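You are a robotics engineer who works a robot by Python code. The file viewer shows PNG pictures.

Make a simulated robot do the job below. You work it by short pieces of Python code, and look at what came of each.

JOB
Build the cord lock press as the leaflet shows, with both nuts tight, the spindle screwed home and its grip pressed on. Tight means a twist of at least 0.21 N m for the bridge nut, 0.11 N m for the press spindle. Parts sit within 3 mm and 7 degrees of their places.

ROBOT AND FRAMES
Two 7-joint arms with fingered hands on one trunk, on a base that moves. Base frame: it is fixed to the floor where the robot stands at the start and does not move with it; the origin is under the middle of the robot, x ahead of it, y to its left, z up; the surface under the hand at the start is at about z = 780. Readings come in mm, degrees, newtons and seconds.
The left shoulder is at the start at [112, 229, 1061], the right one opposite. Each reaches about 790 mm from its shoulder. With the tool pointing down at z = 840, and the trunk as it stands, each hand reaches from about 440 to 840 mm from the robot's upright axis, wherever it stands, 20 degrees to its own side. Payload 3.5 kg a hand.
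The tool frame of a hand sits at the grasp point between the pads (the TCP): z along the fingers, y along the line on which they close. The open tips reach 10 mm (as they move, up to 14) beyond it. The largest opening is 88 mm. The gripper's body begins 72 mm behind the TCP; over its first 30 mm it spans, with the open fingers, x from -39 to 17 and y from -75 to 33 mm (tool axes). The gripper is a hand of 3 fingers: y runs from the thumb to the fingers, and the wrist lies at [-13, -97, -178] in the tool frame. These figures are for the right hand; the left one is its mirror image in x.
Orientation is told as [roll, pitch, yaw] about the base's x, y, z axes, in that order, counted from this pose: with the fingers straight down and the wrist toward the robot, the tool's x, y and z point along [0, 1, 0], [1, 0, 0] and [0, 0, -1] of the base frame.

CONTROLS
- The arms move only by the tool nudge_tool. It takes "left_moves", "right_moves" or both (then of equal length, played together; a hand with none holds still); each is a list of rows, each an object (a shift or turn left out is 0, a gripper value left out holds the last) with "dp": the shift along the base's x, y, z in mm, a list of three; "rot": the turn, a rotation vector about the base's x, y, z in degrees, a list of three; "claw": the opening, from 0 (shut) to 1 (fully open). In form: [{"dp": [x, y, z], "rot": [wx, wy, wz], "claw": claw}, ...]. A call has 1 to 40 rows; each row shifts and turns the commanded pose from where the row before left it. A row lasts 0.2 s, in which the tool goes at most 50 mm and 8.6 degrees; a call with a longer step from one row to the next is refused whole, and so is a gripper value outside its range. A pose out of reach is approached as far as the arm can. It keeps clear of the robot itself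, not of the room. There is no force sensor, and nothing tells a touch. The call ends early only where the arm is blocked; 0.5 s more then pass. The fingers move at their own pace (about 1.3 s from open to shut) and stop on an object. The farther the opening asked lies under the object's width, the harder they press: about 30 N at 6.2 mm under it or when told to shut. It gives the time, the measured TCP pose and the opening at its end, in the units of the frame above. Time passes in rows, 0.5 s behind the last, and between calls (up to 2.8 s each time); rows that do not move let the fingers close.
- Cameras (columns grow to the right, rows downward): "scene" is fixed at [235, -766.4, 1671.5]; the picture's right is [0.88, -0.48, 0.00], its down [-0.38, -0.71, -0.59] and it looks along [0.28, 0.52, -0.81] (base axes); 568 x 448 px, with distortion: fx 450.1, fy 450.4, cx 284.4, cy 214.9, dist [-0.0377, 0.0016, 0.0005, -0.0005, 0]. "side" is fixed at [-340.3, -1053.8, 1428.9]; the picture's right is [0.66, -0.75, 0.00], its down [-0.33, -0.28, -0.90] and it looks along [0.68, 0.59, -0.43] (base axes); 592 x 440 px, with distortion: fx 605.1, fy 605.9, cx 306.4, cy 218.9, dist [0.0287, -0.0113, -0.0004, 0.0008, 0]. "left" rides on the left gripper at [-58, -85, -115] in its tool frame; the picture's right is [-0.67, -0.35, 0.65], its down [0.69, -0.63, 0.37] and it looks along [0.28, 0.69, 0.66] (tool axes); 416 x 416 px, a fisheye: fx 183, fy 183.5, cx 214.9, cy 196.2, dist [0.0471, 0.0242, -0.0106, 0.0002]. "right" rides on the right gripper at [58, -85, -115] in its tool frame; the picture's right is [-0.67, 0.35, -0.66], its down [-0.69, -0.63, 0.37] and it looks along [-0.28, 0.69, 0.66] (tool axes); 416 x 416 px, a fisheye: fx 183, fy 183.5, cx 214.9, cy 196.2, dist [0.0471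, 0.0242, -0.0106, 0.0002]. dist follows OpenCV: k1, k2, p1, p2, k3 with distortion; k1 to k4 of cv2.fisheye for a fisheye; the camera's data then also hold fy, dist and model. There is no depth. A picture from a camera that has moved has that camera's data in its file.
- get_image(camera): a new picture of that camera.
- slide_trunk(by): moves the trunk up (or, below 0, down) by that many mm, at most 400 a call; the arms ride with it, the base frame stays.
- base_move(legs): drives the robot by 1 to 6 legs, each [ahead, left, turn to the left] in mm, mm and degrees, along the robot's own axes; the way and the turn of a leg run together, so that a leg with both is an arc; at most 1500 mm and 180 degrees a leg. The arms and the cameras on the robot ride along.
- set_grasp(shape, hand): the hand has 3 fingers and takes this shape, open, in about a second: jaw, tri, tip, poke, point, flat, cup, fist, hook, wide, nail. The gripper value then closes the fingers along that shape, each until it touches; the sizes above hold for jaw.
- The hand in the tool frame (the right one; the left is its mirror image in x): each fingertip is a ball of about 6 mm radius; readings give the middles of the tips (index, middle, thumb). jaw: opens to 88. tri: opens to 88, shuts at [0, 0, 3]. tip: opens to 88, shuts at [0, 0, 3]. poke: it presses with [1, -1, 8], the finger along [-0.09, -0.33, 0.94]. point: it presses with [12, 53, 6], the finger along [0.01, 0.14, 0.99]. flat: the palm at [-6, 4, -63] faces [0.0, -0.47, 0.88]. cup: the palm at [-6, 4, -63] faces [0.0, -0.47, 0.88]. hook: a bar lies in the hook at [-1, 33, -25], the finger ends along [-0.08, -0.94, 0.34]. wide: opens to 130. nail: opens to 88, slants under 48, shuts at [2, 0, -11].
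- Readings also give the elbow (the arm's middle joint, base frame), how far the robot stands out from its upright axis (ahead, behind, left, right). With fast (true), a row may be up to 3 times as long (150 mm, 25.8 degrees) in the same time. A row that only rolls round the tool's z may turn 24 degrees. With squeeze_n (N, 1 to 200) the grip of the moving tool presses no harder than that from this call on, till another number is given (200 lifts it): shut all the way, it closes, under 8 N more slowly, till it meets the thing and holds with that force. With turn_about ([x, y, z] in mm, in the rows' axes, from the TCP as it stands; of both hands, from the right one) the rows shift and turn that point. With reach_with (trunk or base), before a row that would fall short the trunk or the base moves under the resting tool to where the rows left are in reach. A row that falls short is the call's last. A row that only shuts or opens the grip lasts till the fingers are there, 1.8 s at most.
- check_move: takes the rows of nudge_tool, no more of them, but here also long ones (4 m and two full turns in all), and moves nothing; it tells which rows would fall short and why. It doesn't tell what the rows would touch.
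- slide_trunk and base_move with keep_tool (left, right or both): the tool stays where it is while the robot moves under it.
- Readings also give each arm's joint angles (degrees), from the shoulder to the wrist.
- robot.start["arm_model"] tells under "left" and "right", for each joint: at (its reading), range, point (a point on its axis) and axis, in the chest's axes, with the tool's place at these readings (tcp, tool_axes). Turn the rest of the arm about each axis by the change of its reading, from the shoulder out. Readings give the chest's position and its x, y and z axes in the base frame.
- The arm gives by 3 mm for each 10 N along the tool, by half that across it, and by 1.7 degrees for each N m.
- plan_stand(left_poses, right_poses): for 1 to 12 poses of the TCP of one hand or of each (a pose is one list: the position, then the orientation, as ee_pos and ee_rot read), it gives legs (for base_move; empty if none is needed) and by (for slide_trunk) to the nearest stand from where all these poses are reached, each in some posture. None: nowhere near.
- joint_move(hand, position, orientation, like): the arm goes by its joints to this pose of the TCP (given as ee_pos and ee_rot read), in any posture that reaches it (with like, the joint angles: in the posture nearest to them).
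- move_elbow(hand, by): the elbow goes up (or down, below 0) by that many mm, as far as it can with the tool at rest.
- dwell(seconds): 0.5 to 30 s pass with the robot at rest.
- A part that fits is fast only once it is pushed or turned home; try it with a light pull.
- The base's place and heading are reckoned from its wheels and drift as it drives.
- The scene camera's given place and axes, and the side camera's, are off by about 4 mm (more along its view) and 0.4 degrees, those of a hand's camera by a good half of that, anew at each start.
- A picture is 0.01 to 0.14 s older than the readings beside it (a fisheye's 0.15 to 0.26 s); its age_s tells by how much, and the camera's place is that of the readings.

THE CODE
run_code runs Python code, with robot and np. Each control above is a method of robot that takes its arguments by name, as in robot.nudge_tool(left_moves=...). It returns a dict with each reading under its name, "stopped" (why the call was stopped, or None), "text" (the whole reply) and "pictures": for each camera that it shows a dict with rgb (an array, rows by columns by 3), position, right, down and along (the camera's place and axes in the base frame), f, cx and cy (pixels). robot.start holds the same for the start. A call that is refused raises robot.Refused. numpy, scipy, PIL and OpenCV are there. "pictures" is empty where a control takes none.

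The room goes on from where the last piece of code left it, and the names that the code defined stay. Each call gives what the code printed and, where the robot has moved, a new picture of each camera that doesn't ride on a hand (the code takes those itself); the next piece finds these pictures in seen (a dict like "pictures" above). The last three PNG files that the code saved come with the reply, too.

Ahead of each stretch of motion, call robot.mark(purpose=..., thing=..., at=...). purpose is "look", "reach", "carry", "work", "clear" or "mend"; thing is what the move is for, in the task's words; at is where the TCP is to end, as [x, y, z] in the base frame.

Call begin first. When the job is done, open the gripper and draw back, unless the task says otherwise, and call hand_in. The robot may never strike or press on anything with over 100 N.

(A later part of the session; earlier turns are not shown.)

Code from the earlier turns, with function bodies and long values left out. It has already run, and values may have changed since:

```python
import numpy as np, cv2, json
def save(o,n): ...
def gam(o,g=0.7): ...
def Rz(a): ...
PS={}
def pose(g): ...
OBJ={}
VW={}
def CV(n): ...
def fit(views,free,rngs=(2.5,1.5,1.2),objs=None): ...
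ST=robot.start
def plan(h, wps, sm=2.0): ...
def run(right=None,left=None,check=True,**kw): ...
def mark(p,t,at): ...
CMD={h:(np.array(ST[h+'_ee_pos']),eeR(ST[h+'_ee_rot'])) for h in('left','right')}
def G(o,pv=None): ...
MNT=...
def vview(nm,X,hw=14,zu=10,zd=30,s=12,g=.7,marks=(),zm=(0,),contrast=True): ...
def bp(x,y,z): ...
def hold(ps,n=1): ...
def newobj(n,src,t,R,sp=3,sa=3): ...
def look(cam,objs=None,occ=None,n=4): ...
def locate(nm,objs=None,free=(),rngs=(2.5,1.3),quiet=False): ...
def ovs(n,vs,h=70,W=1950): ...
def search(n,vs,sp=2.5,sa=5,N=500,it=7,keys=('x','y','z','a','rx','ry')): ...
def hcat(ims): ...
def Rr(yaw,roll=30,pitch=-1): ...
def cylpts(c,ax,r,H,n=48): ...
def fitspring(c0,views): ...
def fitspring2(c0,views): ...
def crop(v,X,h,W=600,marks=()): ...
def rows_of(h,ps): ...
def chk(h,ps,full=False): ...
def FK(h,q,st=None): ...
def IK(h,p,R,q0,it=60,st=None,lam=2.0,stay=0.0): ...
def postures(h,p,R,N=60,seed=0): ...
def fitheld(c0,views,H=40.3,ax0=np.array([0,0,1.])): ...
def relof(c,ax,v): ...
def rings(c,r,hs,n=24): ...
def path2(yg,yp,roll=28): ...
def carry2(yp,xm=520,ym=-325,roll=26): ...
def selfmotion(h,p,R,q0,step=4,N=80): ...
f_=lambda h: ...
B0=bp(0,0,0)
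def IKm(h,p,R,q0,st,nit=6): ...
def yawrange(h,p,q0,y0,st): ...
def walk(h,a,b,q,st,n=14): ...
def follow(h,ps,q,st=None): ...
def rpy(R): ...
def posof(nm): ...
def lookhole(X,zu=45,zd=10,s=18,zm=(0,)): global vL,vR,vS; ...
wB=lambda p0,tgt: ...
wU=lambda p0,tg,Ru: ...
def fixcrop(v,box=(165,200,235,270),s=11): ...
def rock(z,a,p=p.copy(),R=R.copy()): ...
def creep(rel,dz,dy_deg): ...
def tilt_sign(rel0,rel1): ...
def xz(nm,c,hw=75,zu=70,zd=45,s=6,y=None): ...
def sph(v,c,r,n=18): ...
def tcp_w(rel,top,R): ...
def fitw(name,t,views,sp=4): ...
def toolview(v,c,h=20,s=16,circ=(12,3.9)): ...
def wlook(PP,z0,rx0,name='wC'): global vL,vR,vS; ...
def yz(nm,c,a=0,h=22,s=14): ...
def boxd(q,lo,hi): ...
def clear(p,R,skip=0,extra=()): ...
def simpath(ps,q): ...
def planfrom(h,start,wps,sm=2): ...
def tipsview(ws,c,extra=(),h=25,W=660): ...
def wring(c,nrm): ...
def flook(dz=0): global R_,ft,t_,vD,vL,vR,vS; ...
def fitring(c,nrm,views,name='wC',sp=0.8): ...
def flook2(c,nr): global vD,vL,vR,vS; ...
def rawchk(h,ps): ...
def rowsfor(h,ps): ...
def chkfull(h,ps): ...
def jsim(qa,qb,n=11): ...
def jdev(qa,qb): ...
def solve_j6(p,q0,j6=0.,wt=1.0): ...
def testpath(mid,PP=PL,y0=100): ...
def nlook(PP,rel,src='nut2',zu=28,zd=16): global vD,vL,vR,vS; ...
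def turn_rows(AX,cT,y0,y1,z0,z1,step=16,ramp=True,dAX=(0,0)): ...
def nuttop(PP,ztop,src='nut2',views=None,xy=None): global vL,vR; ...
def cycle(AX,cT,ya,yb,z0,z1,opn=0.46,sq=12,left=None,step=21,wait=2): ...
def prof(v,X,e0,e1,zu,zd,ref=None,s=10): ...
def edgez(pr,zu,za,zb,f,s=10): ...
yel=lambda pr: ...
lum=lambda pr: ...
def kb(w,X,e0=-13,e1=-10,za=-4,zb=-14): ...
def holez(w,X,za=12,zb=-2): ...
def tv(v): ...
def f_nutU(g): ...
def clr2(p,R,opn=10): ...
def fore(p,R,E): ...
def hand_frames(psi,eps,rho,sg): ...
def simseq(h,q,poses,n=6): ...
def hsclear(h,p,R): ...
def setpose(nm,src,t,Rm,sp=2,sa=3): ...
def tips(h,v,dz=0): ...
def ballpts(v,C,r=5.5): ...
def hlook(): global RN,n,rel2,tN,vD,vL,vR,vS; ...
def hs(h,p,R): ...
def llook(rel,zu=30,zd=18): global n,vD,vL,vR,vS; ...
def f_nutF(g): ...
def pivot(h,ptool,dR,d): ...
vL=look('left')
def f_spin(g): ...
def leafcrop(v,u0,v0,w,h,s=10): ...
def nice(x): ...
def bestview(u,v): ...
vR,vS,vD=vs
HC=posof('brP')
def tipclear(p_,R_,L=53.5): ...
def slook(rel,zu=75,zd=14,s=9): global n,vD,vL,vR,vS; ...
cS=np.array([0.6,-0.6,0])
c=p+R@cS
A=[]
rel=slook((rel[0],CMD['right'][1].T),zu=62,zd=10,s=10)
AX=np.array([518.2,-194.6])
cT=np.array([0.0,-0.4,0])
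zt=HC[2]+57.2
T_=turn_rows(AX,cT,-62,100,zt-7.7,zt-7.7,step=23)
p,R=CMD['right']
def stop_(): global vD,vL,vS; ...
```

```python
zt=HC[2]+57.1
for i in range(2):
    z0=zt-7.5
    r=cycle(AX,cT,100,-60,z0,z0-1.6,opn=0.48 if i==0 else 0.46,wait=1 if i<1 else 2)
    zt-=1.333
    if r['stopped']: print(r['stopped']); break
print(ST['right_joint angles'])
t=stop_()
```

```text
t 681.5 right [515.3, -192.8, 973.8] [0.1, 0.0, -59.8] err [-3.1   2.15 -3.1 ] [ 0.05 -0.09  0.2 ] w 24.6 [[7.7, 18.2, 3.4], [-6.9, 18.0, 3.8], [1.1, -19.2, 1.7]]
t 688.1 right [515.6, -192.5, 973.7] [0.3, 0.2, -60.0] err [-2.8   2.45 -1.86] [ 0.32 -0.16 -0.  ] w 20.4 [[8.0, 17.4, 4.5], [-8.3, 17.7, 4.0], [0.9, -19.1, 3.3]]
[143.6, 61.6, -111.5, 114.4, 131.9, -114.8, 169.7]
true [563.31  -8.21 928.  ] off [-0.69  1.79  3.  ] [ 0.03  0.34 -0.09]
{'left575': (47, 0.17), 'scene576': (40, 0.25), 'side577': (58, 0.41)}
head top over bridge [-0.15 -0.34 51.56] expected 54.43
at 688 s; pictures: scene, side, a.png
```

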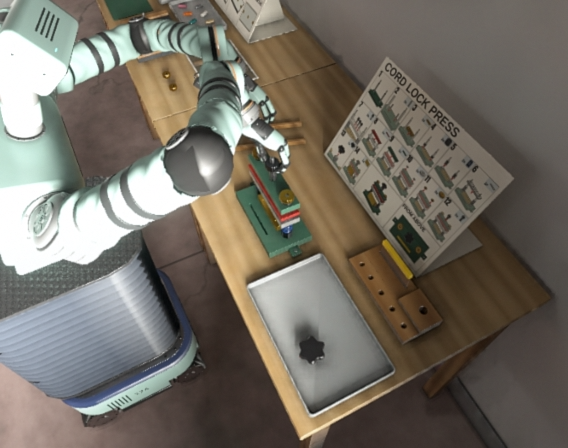

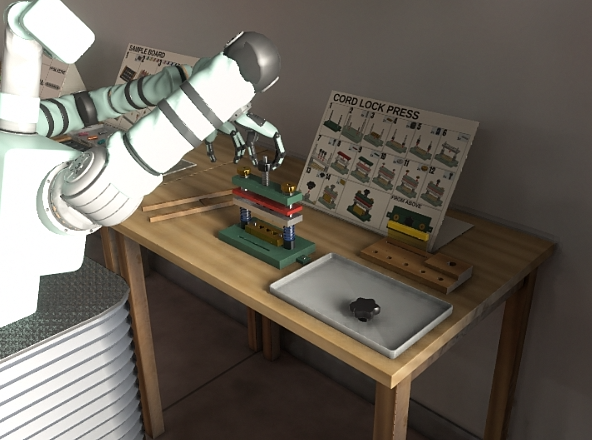

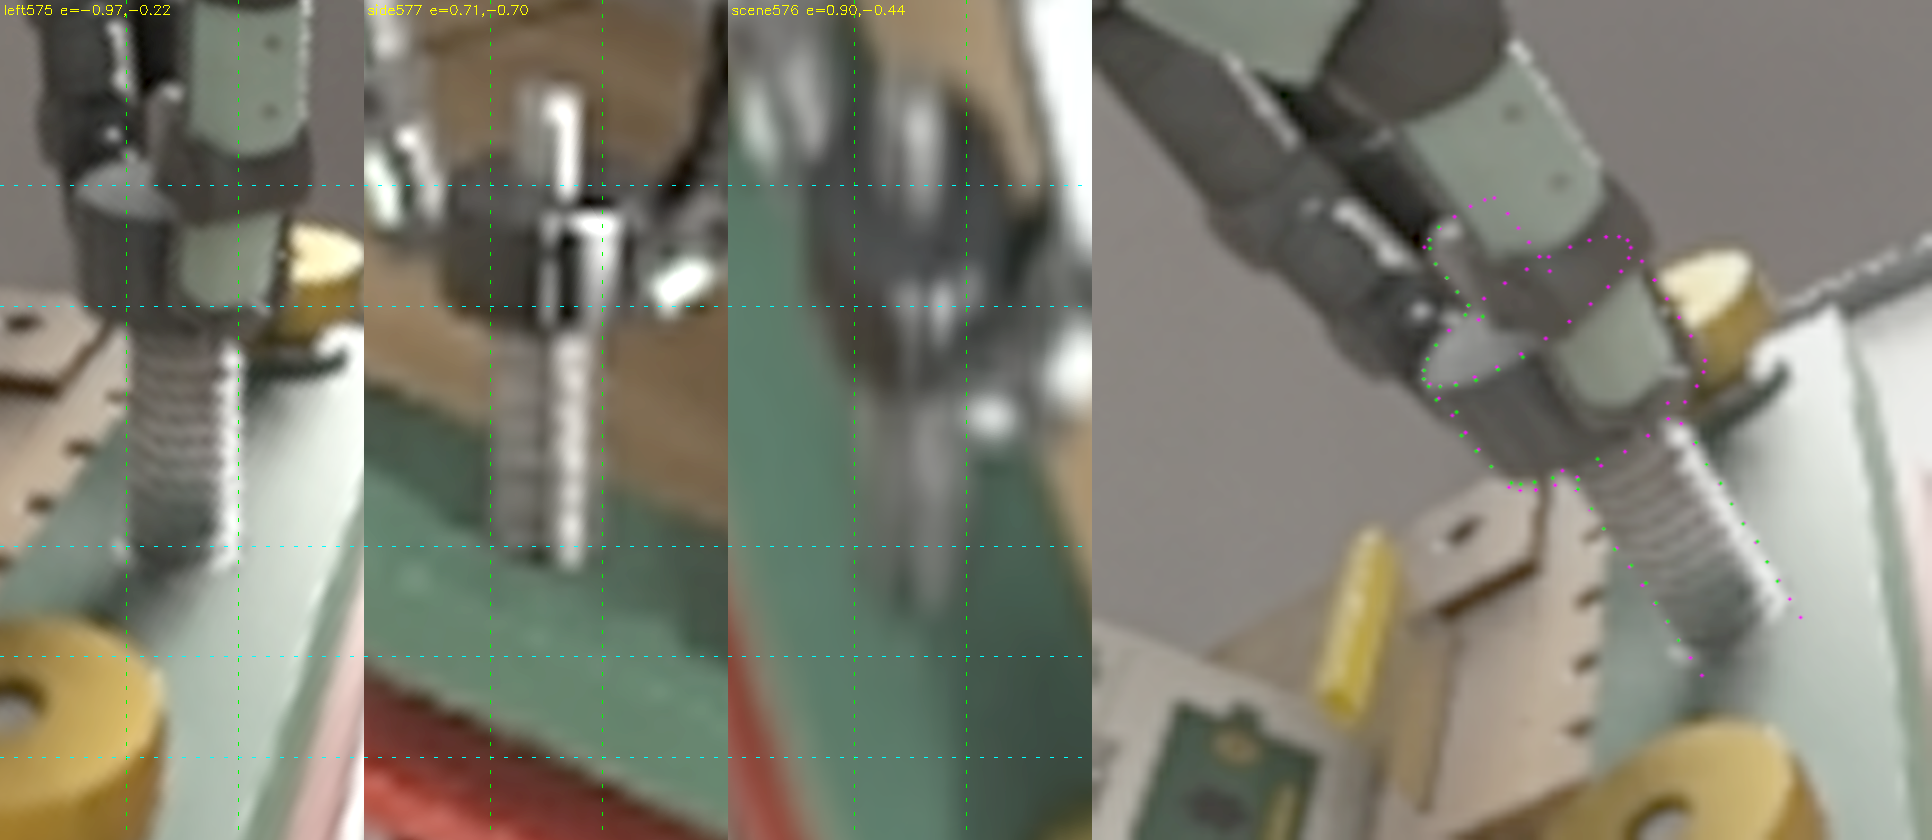

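```python
zt=HC[2]+51.6
for i in range(5):
    z0=zt-7.0
    r=cycle(AX,cT,100,-60,z0,z0-2.7,opn=0.46,wait=1 if i<4 else 2)
    zt-=2.68
    if r['stopped']: print(r['stopped']); break
print(ST['right_joint angles'])
t=stop_()
```

```text
t 694.5 right [515.7, -191.3, 968.4] [0.4, 0.0, -60.1] err [-2.7   3.65 -2.4 ] [ 0.2  -0.35 -0.1 ] w 25.4 [[7.3, 18.0, 4.1], [-7.4, 19.2, 3.8], [1.6, -18.9, 2.6]]
t 700.6 right [517.0, -192.5, 966.2] [0.2, 0.0, -59.7] err [-1.4   2.45 -1.92] [ 0.1  -0.17  0.3 ] w 25.2 [[8.3, 16.8, 3.1], [-7.8, 17.5, 2.6], [1.1, -20.1, 1.2]]
t 706.7 right [516.8, -192.1, 964.7] [0.1, 0.2, -59.7] err [-1.6   2.85 -0.74] [0.22 0.01 0.3 ] w 23.3 [[7.5, 16.3, 3.0], [-7.3, 17.8, 4.2], [1.1, -20.1, 1.2]]
t 712.9 right [515.4, -193.1, 961.4] [0.3, 0.0, -60.0] err [-3.    1.85 -1.36] [ 0.15 -0.26 -0.  ] w 23.4 [[8.2, 16.1, 4.2], [-7.3, 17.8, 4.2], [1.1, -20.1, 1.2]]
t 719.3 right [515.7, -193.0, 960.6] [0.2, 0.1, -59.8] err [-2.7   1.95  0.52] [ 0.19 -0.12  0.2 ] w 22.7 [[8.2, 16.1, 4.2], [-7.3, 17.8, 4.2], [1.9, -19.7, 1.9]]
[142.0, 61.7, -110.7, 115.4, 130.6, -114.9, 171.0]
true [563.62  -8.74 927.45] off [-0.38  1.26  2.45] [ 0.09  0.45 -0.09]
{'left578': (36, 0.37), 'scene579': (34, 0.25), 'side580': (53, 0.33)}
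head top over bridge [-0.14 -0.75 38.81] expected 38.2
at 719 s; pictures: scene, side, a.png
```

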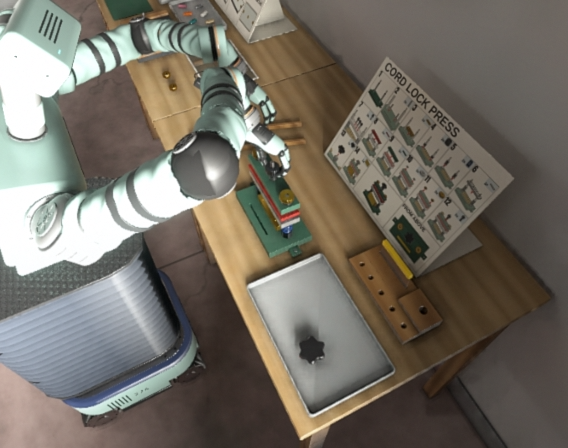

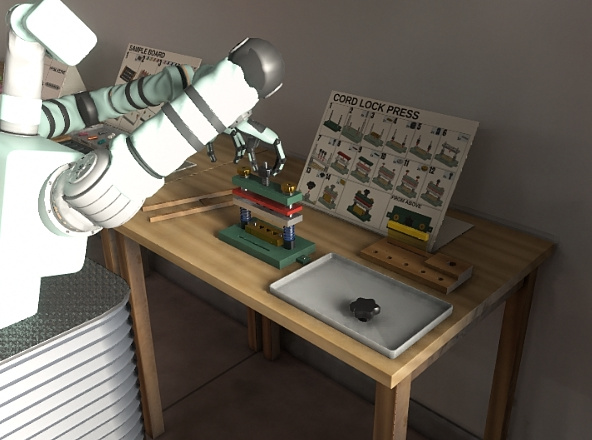

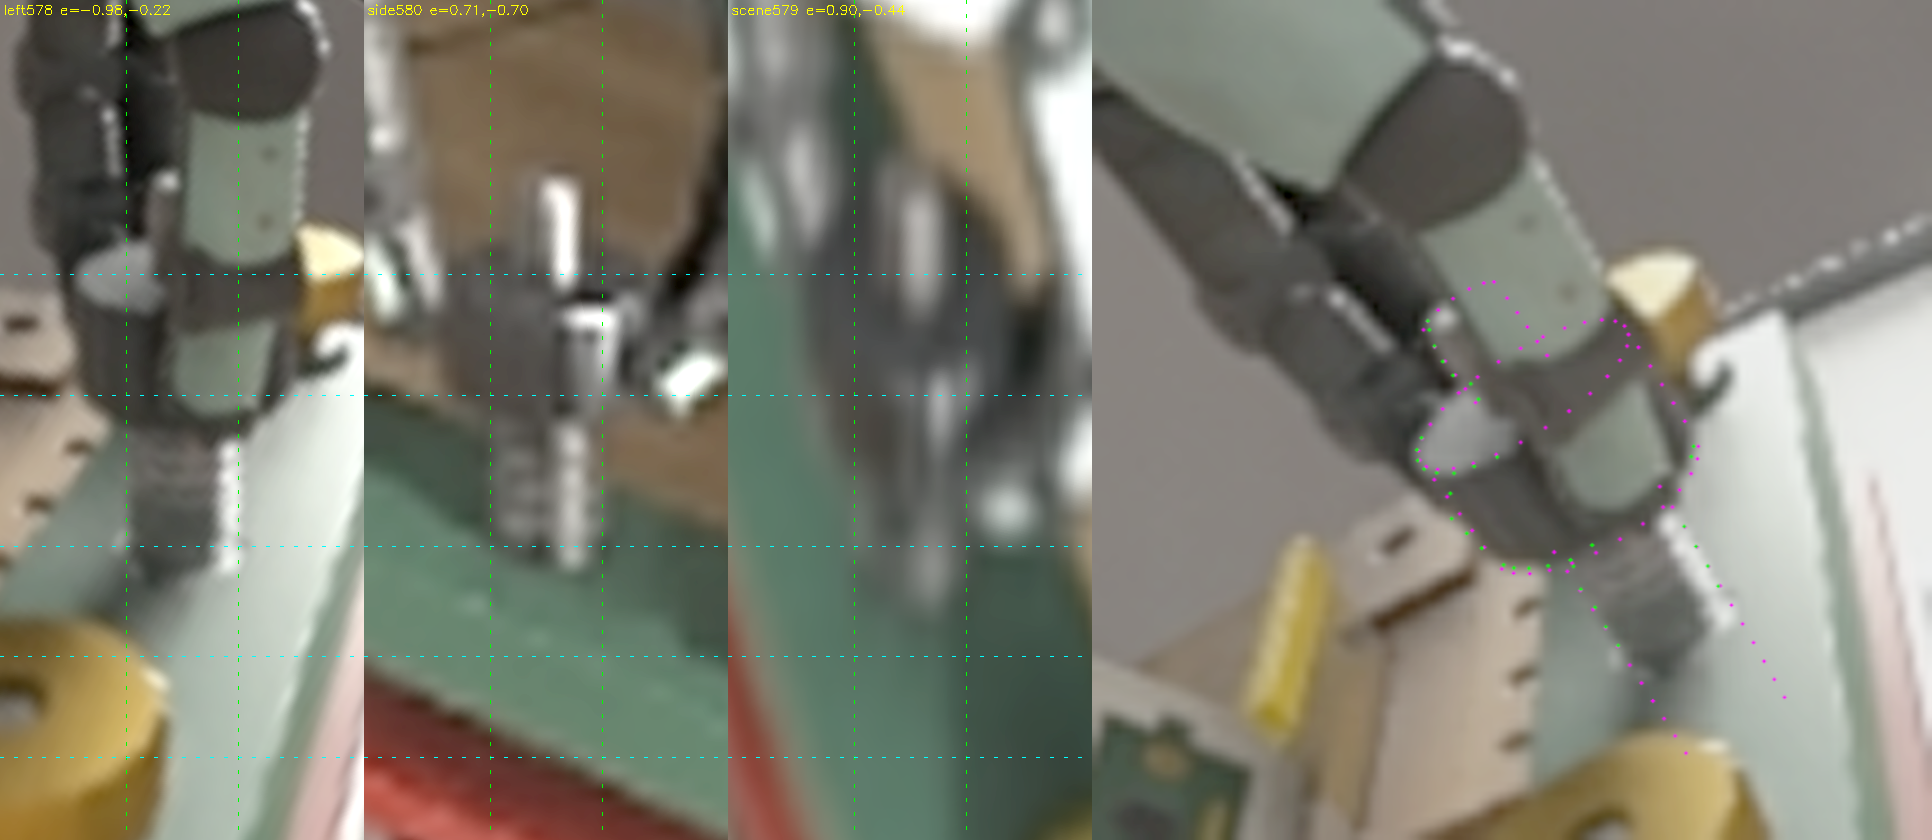

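```python
zt=HC[2]+38.8
for i in range(2):
    z0=zt-7.0
    r=cycle(AX,cT,100,-60,z0,z0-2.5,opn=0.46,wait=1 if i<1 else 2)
    zt-=2.6
    if r['stopped']: print(r['stopped']); break
t=stop_()
save(hcat([crop(w,HC-[0,0,30],110,900) for w in (vD,vL)]),'b.png')
```

```text
t 725.4 right [516.2, -192.1, 957.2] [0.2, 0.0, -59.6] err [-2.2   2.85 -1.  ] [ 0.1  -0.17  0.4 ] w 24.4 [[7.3, 16.9, 3.9], [-8.8, 17.9, 2.7], [1.9, -19.7, 1.9]]
t 731.7 right [517.6, -192.0, 954.4] [0.3, 0.1, -59.8] err [-0.8   2.95 -1.2 ] [ 0.24 -0.21  0.2 ] w 24.1 [[8.2, 15.8, 3.4], [-7.5, 17.6, 4.4], [1.5, -19.9, 2.6]]
true [563.77  -8.6  928.03] off [-0.23  1.4   3.03] [ 0.06  0.4  -0.12]
{'left581': (30, 0.3), 'scene582': (34, 0.35), 'side583': (50, 0.26)}
head top over bridge [-0.08 -0.15 33.83] expected 33.6
at 732 s; pictures: scene, side, a.png, b.png
```

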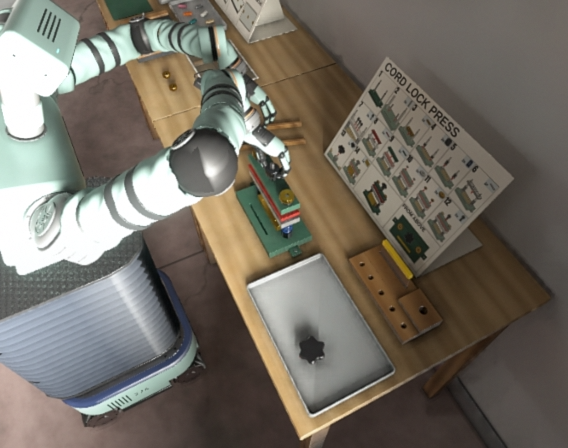

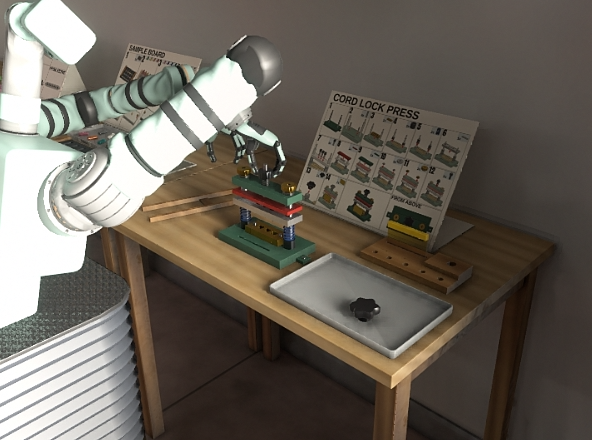

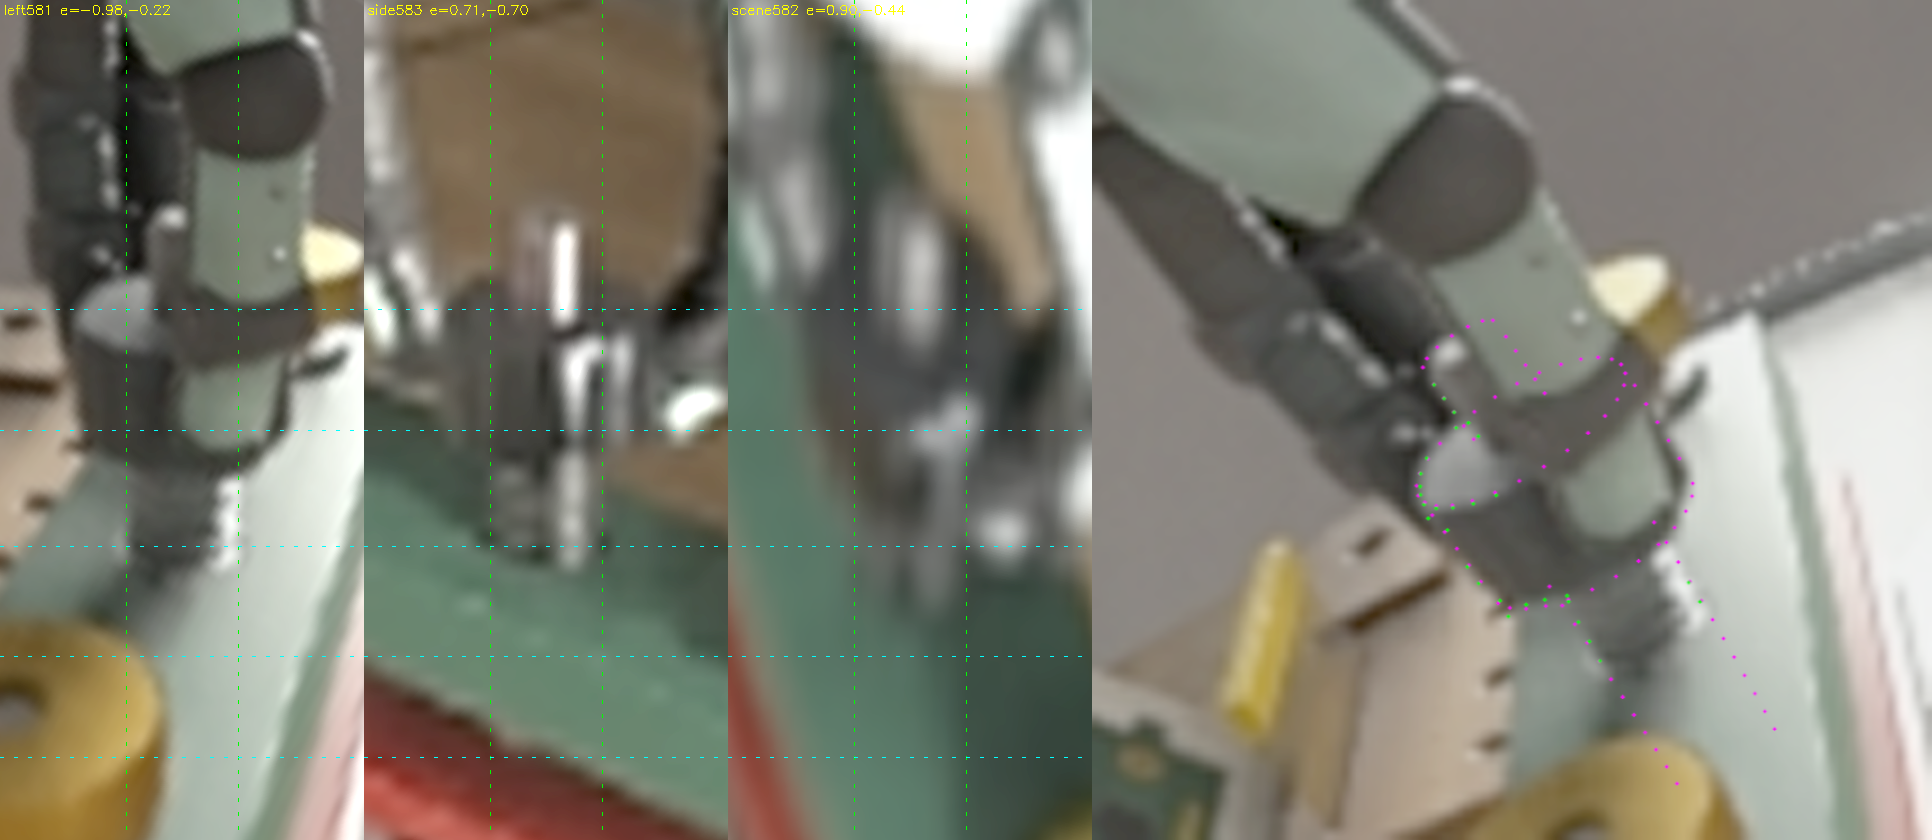

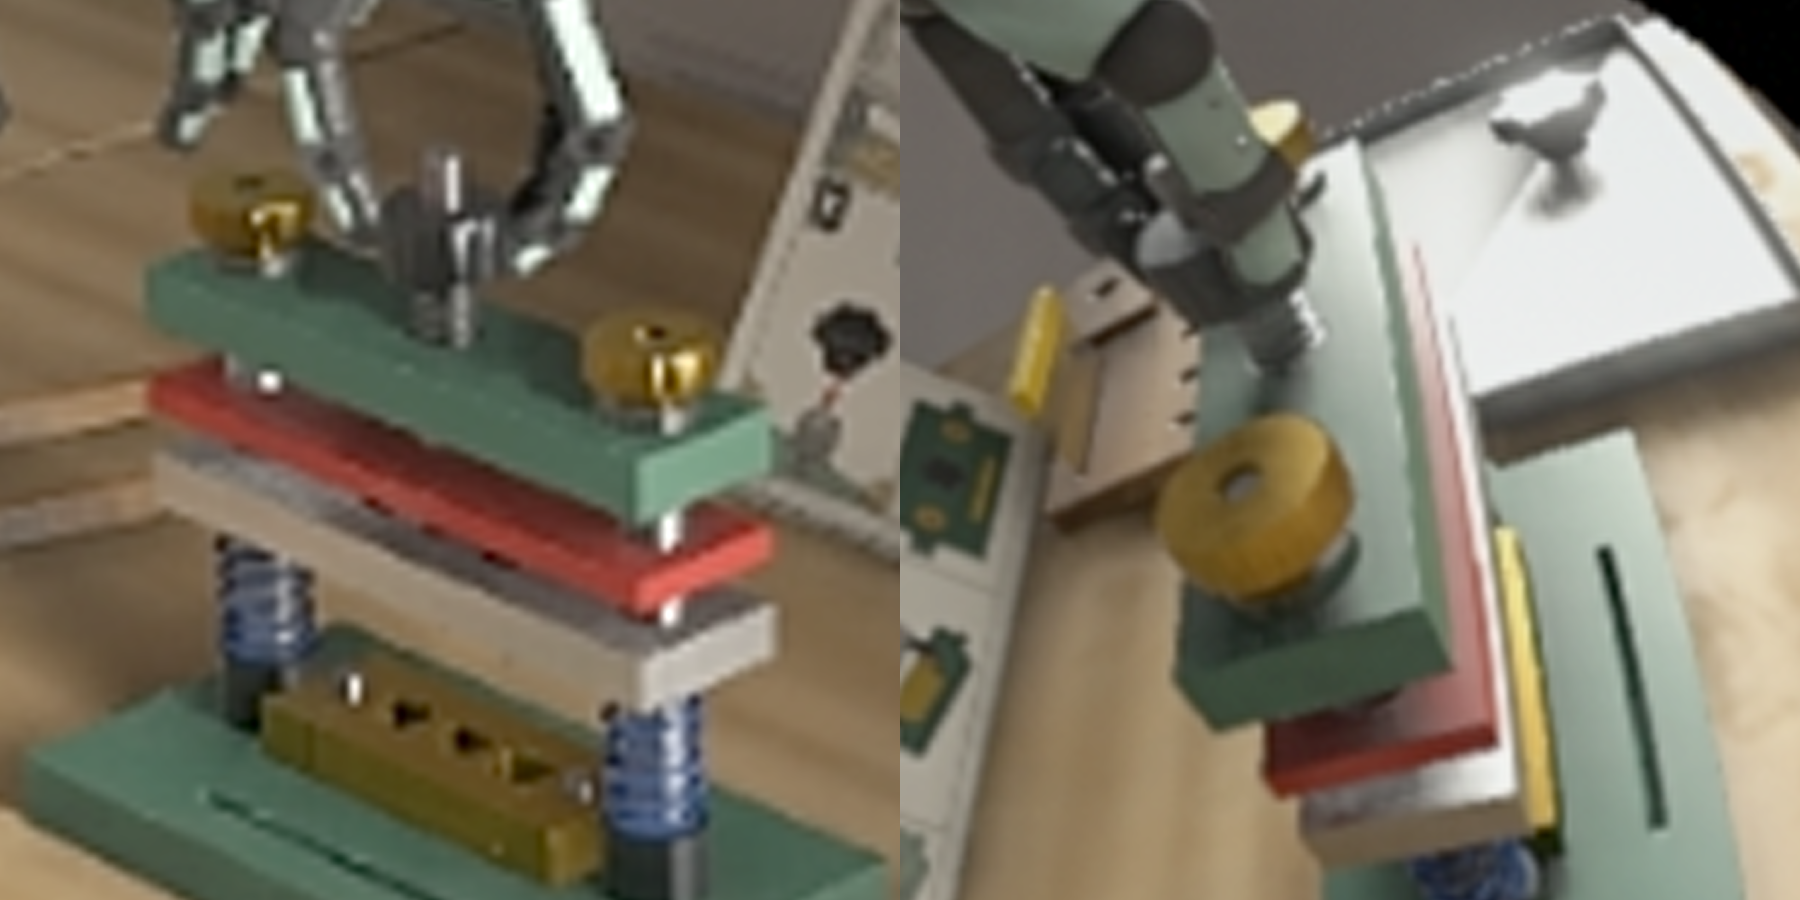

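```python
zt=HC[2]+33.8; z0=zt-7.0
r=cycle(AX,cT,100,-50,z0,z0-2.0,opn=0.46,sq=18,step=13,wait=2)
zt-=2.4
print(ST['right_fingertips'])
t=stop_()
def redz():
    nm='redT'; t_,R_=pose(G('redP')); newobj(nm,'redP',t_,R_,1.0,0.5)
    ws=[vL,vD]
    for w in ws: VW[w]['objs']=VW[w]['objs']+[nm]; VW[w]['occ']=[o for o in VW[w]['occ'] if o!='redP']
    fit(ws,[nm],(2,1.5,1.0),[nm]); print('red top',posof(nm)[2]-B0[2],'was',t_[2]-B0[2])
redz()
```

```text
t 739.4 right [517.5, -191.8, 953.9] [0.2, -0.3, -49.0] err [-0.96  3.11  0.2 ] [-0.1  -0.35  1.  ] w 21.6 [[7.7, 15.4, 2.5], [-5.6, 18.6, 3.5], [-3.2, -18.9, 2.9]]
[[7.7, 15.4, 2.5], [-5.6, 18.6, 3.5], [-3.2, -18.9, 2.9]]
true [563.89  -7.93 927.51] off [-0.11  2.07  2.51] [ 0.06  0.48 -0.1 ]
{'left584': (45, 0.42), 'scene585': (43, 0.46), 'side586': (50, 0.37)}
head top over bridge [-0.01  0.28 31.87] expected 31.4
{'left584': (76, 0.19), 'side586': (88, 0.11)}
red top 95.22612983490649 was 94.7952068692963
at 739 s; pictures: scene, side, a.png
```

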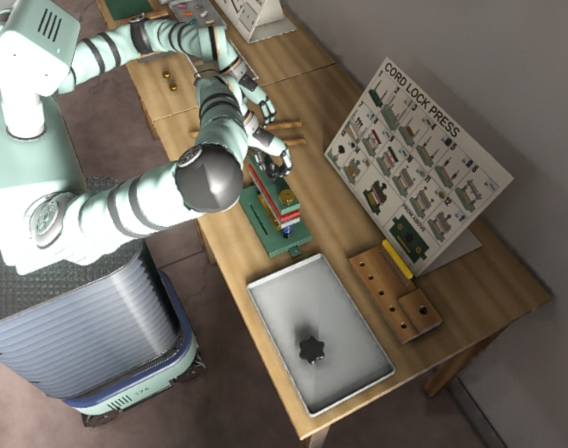

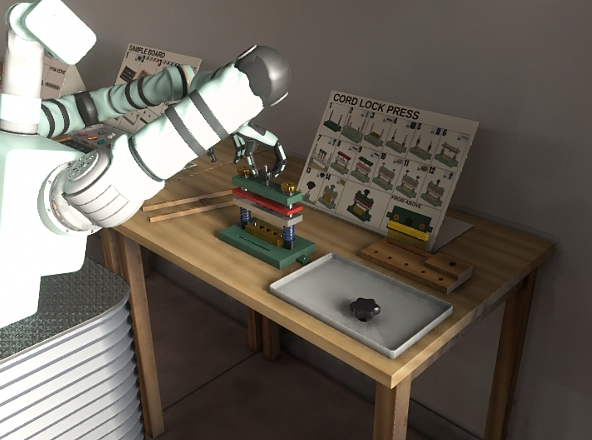

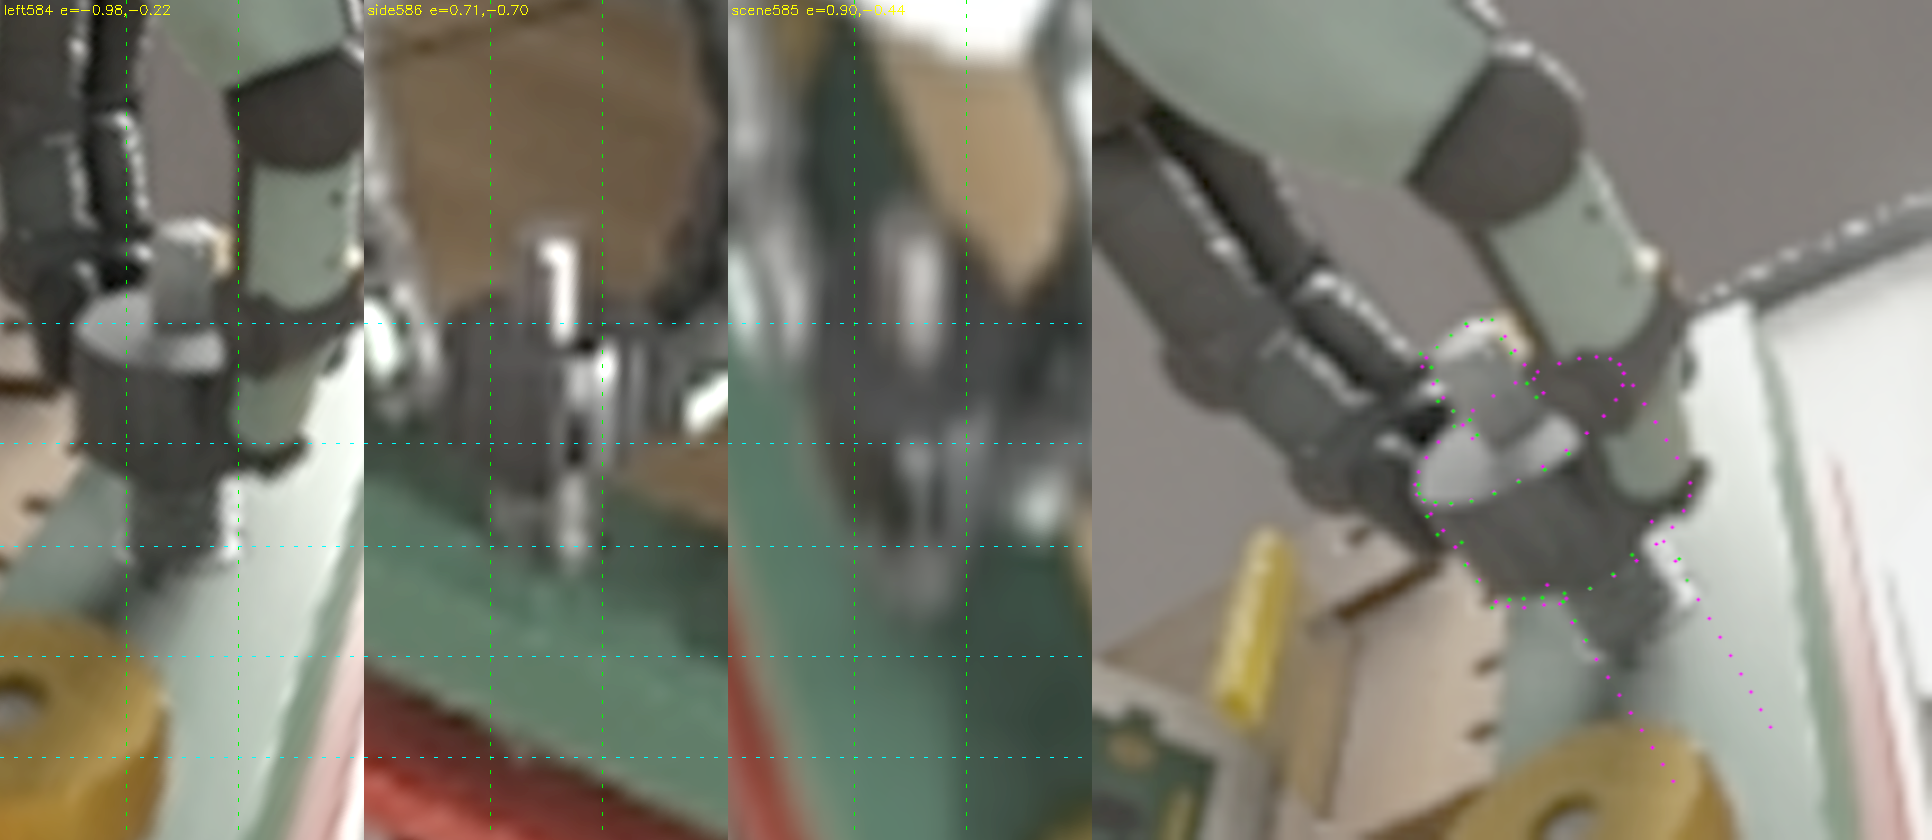

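```python
print(ST['right_joint angles'])
vR=look('right'); VW[vR]['occ']=VW[vR]['occ']+['spT']; locate(vR)
p,R=CMD['right']
mark('clear','press spindle',list(p+[0,0,40]))
run(right=hold([[p,R,0.5]],1))
vR=look('right'); VW[vR]['occ']=VW[vR]['occ']+['spT']; locate(vR)
t=stop_()
save(hcat([crop(w,t+[0,0,5],22,600) for w in (vR,vL,vD)]),'b.png')
```

```text
[139.0, 64.9, -108.0, 119.7, 121.8, -110.8, 162.0]
{'right587': (205, 0.12)}
right587 res [-0.74  0.38  0.74  0.13  0.13  0.  ] true [ 517.14 -190.98  953.89] off [-1.32  3.93  0.19] [ 0.07 -0.32  0.97]
t 741.0 right [515.8, -191.1, 952.3] [0.3, -0.2, -49.8] err [-2.66  3.81 -1.4 ] [ 0.04 -0.36  0.2 ] w 44.5 [[7.5, 28.2, 3.4], [-7.5, 28.5, 3.2], [0.3, -29.0, 1.8]]
{'right588': (204, 0.19)}
right588 res [-1.5  -0.36  1.48  0.07  0.12  0.05] true [ 514.47 -191.42  953.39] off [-3.98  3.49 -0.31] [ 0.08 -0.19  0.34]
true [562.88  -8.05 927.98] off [-1.12  1.95  2.98] [ 0.06  0.42 -0.09]
{'left589': (46, 0.2), 'scene590': (55, 0.37), 'side591': (68, 0.29)}
head top over bridge [-0.03  0.42 31.76] expected 31.4
at 741 s; pictures: scene, side, a.png, b.png
```

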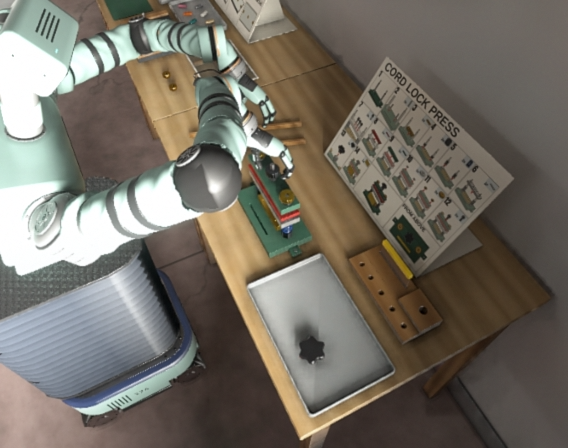

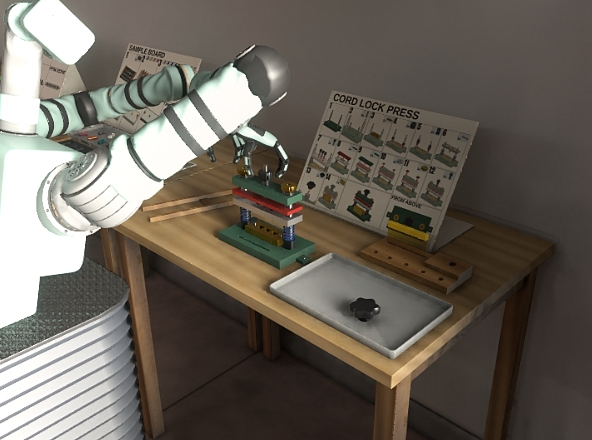

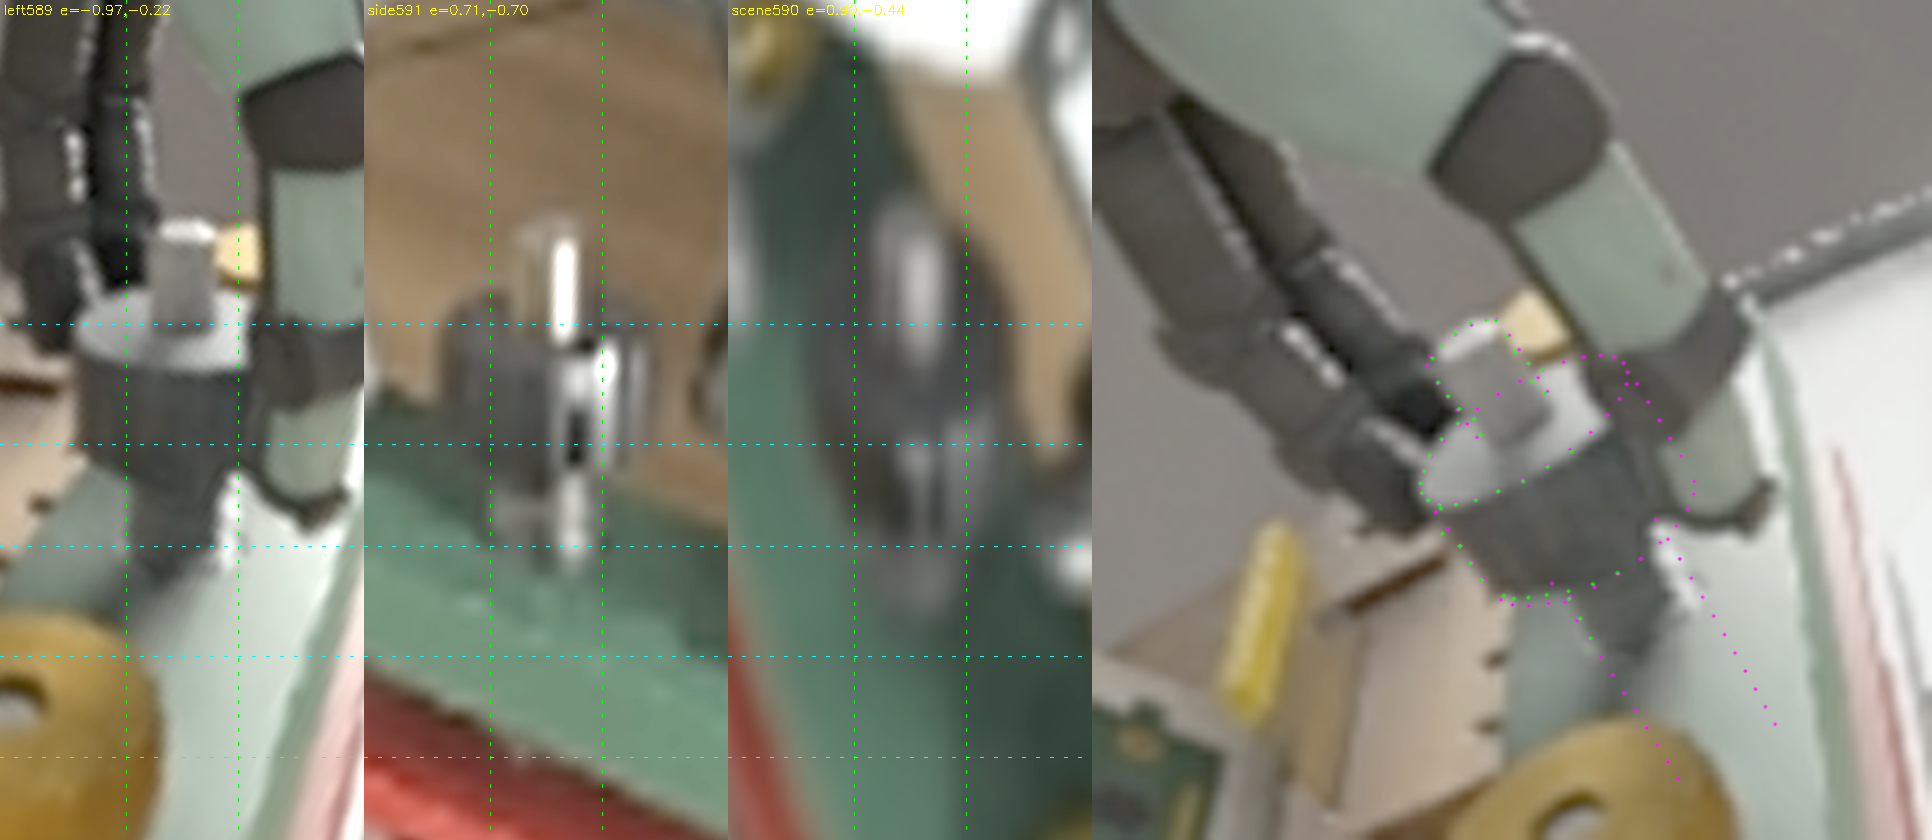

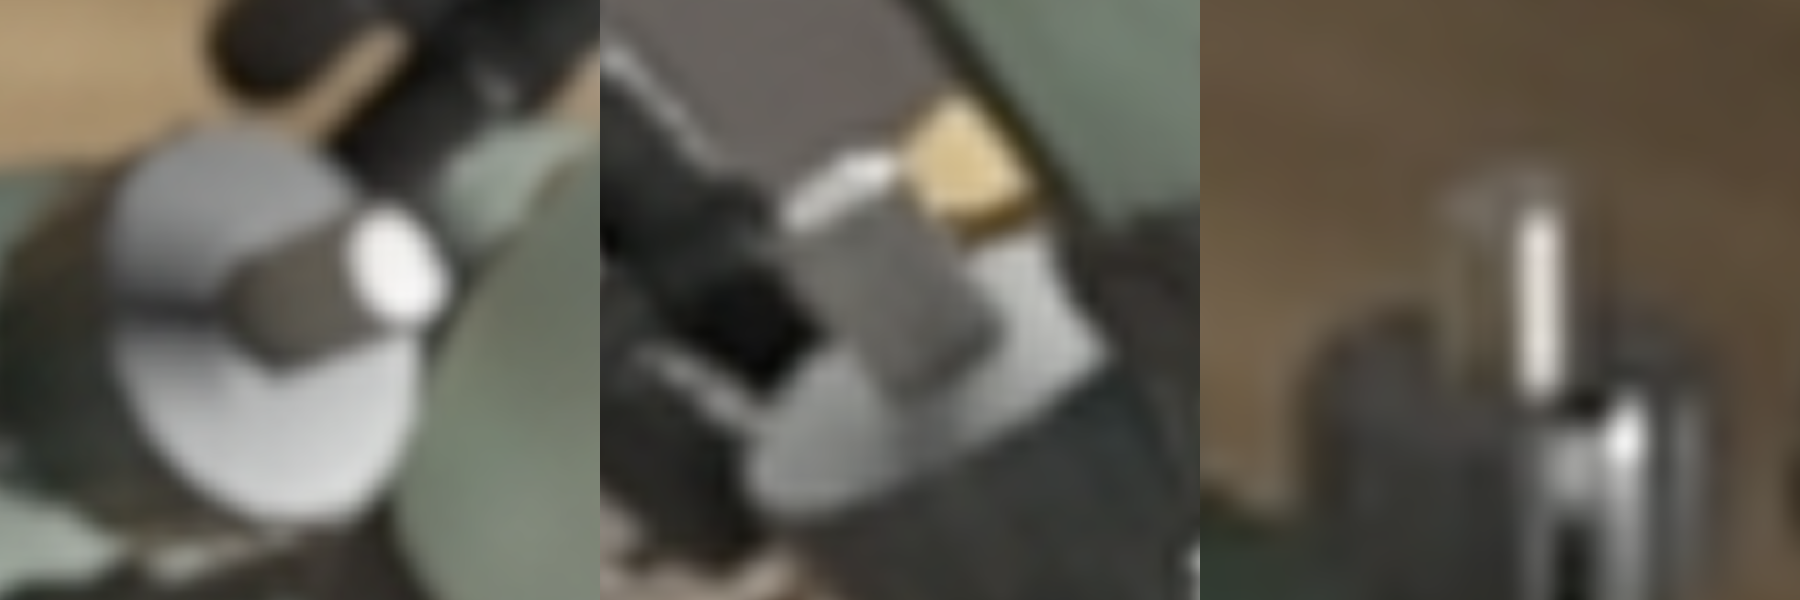

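```python
SPT=t.copy()
p,R=CMD['right']; AX=np.array([515.2,-264.2]); cT=np.array([-0.3,-0.6,0]); z0=948.5-4.9
Rh=Rr(12,0,0); pgr=np.array([AX[0],AX[1],z0])-Rh@cT
wps=[(p+[0,-1,38],Rr(-42,0,0),16,0.48),(pgr+[0,8,45],Rr(0,0,0),24,0.48),(pgr+[0,0,14],Rh,14),(pgr,Rh,7)]
A=plan('right',wps,1.5); print(np.round([a for a,b,c in A]))
A+=[[pgr,Rh,None],[pgr,Rh,0.0]]+turn_rows(AX,cT,12,-42,z0,z0-0.3,step=8,ramp=False)
print(len(A),chkfull('right',A))
```

```text
[[ 518. -195.  959.]
 [ 518. -195.  973.]
 [ 518. -197.  987.]
 [ 518. -205.  991.]
 [ 518. -215.  991.]
 [ 517. -226.  990.]
 [ 517. -236.  990.]
 [ 516. -247.  989.]
 [ 516. -255.  985.]
 [ 516. -260.  974.]
 [ 516. -263.  961.]
 [ 516. -264.  952.]
 [ 516. -264.  946.]
 [ 516. -264.  944.]]
23 every row is in reach
right fingertips at the last pose, as now bent (base frame): [[537.0, -275.0, 940.0], [527.0, -286.0, 940.0], [489.0, -243.0, 941.0]]
at 741 s; pictures: scene, side
```

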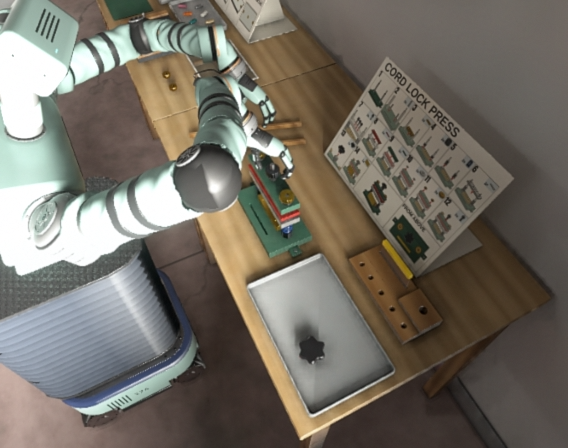

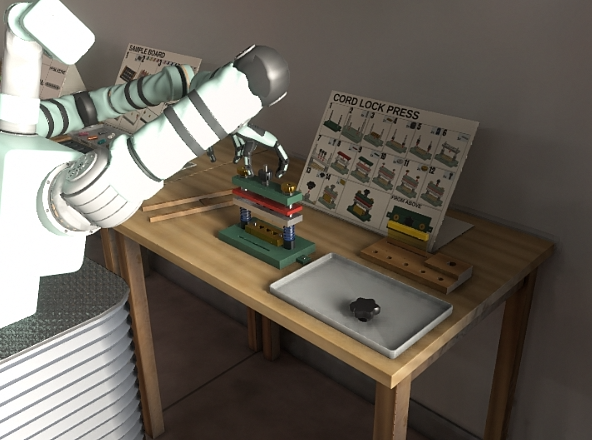

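```python
mark('work','right bridge nut',list(pgr))
run(right=hold(A,1),squeeze_n=19)
vR=look('right'); VW[vR]['occ']=VW[vR]['occ']+['spT']; locate(vR)
p,R=CMD['right']
mark('clear','right bridge nut',list(p+[0,0,30]))
run(right=hold([[p,R,0.55]],1))
vR=look('right'); VW[vR]['occ']=VW[vR]['occ']+['spT']; locate(vR)
vS=look('scene'); vD=look('side'); vL=look('left'); locate(vL,quiet=True)
STAR=np.array([423,-528.4,808.])
save(hcat([crop(w,STAR,45,480) for w in (vS,vD,vL,'right457')]),'a.png')
def bestv(X,k=8):
    out=[]
    for kk,w in VW.items():
        if w['cam'] in MNT and not kk.startswith('c'):
            q=CV(kk); d=X-q['position']; dn=np.linalg.norm(d)
            if d@q['along']/dn>0.55: out.append((round(dn),kk,round(np.degrees(np.arcsin(-d[2]/dn)))))
    return sorted(out)[:k]
print(bestv(STAR,30)); print([k for k in OBJ if 'star' in k or 'grip' in k or 'knob' in k])
```

```text
t 746.7 right [514.5, -257.5, 943.2] [0.5, -0.3, -40.8] err [-1.35  6.88 -0.1 ] [ 0.18 -0.56  1.2 ] w 22.0 [[9.4, 13.7, 3.5], [-6.3, 21.5, 2.4], [-4.1, -16.2, 1.7]]
{'right592': (122, 0.51)}
right592 res [ 0.91  1.97  0.66 -0.27  0.38  0.64] true [ 515.62 -255.75  943.35] off [-0.23  8.63  0.05] [-0.11 -0.18  1.81]
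t 748.3 right [510.3, -260.6, 942.3] [0.4, -0.1, -41.4] err [-5.55  3.78 -1.  ] [ 0.23 -0.34  0.6 ] w 47.5 [[7.2, 30.0, 2.4], [-7.4, 29.9, 2.9], [0.4, -30.8, 2.1]]
{'right593': (193, 0.13)}
right593 res [-0.2   0.95  0.68 -0.    0.14 -0.12] true [ 510.84 -260.22  943.1 ] off [-5.01  4.16 -0.2 ] [ 0.24 -0.22  0.45]
true [562.84  -8.5  927.97] off [-1.16  1.5   2.97] [ 0.08  0.41 -0.08]
[(144, 'right178', 83), (145, 'right177', 83), (148, 'right136', 60), (149, 'right135', 59), (153, 'right366', 35), (159, 'right362', 38), (161, 'right154', 49), (162, 'right153', 49), (164, 'right367', 41), (166, 'right134', 63), (169, 'right176', 83), (174, 'right162', 55), (174, 'right163', 55), (178, 'right152', 53), (184, 'right164', 52), (184, 'right165', 52), (194, 'right161', 58), (205, 'right106', 79), (205, 'right109', 79), (205, 'right112', 79), (205, 'right115', 79), (205, 'right118', 79), (205, 'right121', 80), (205, 'right123', 79), (205, 'right125', 79), (205, 'right95', 79), (245, 'right293', 57), (254, 'right329', 28), (261, 'right324', 30), (344, 'right1', 67)]
[]
at 748 s; pictures: scene, side, a.png
```

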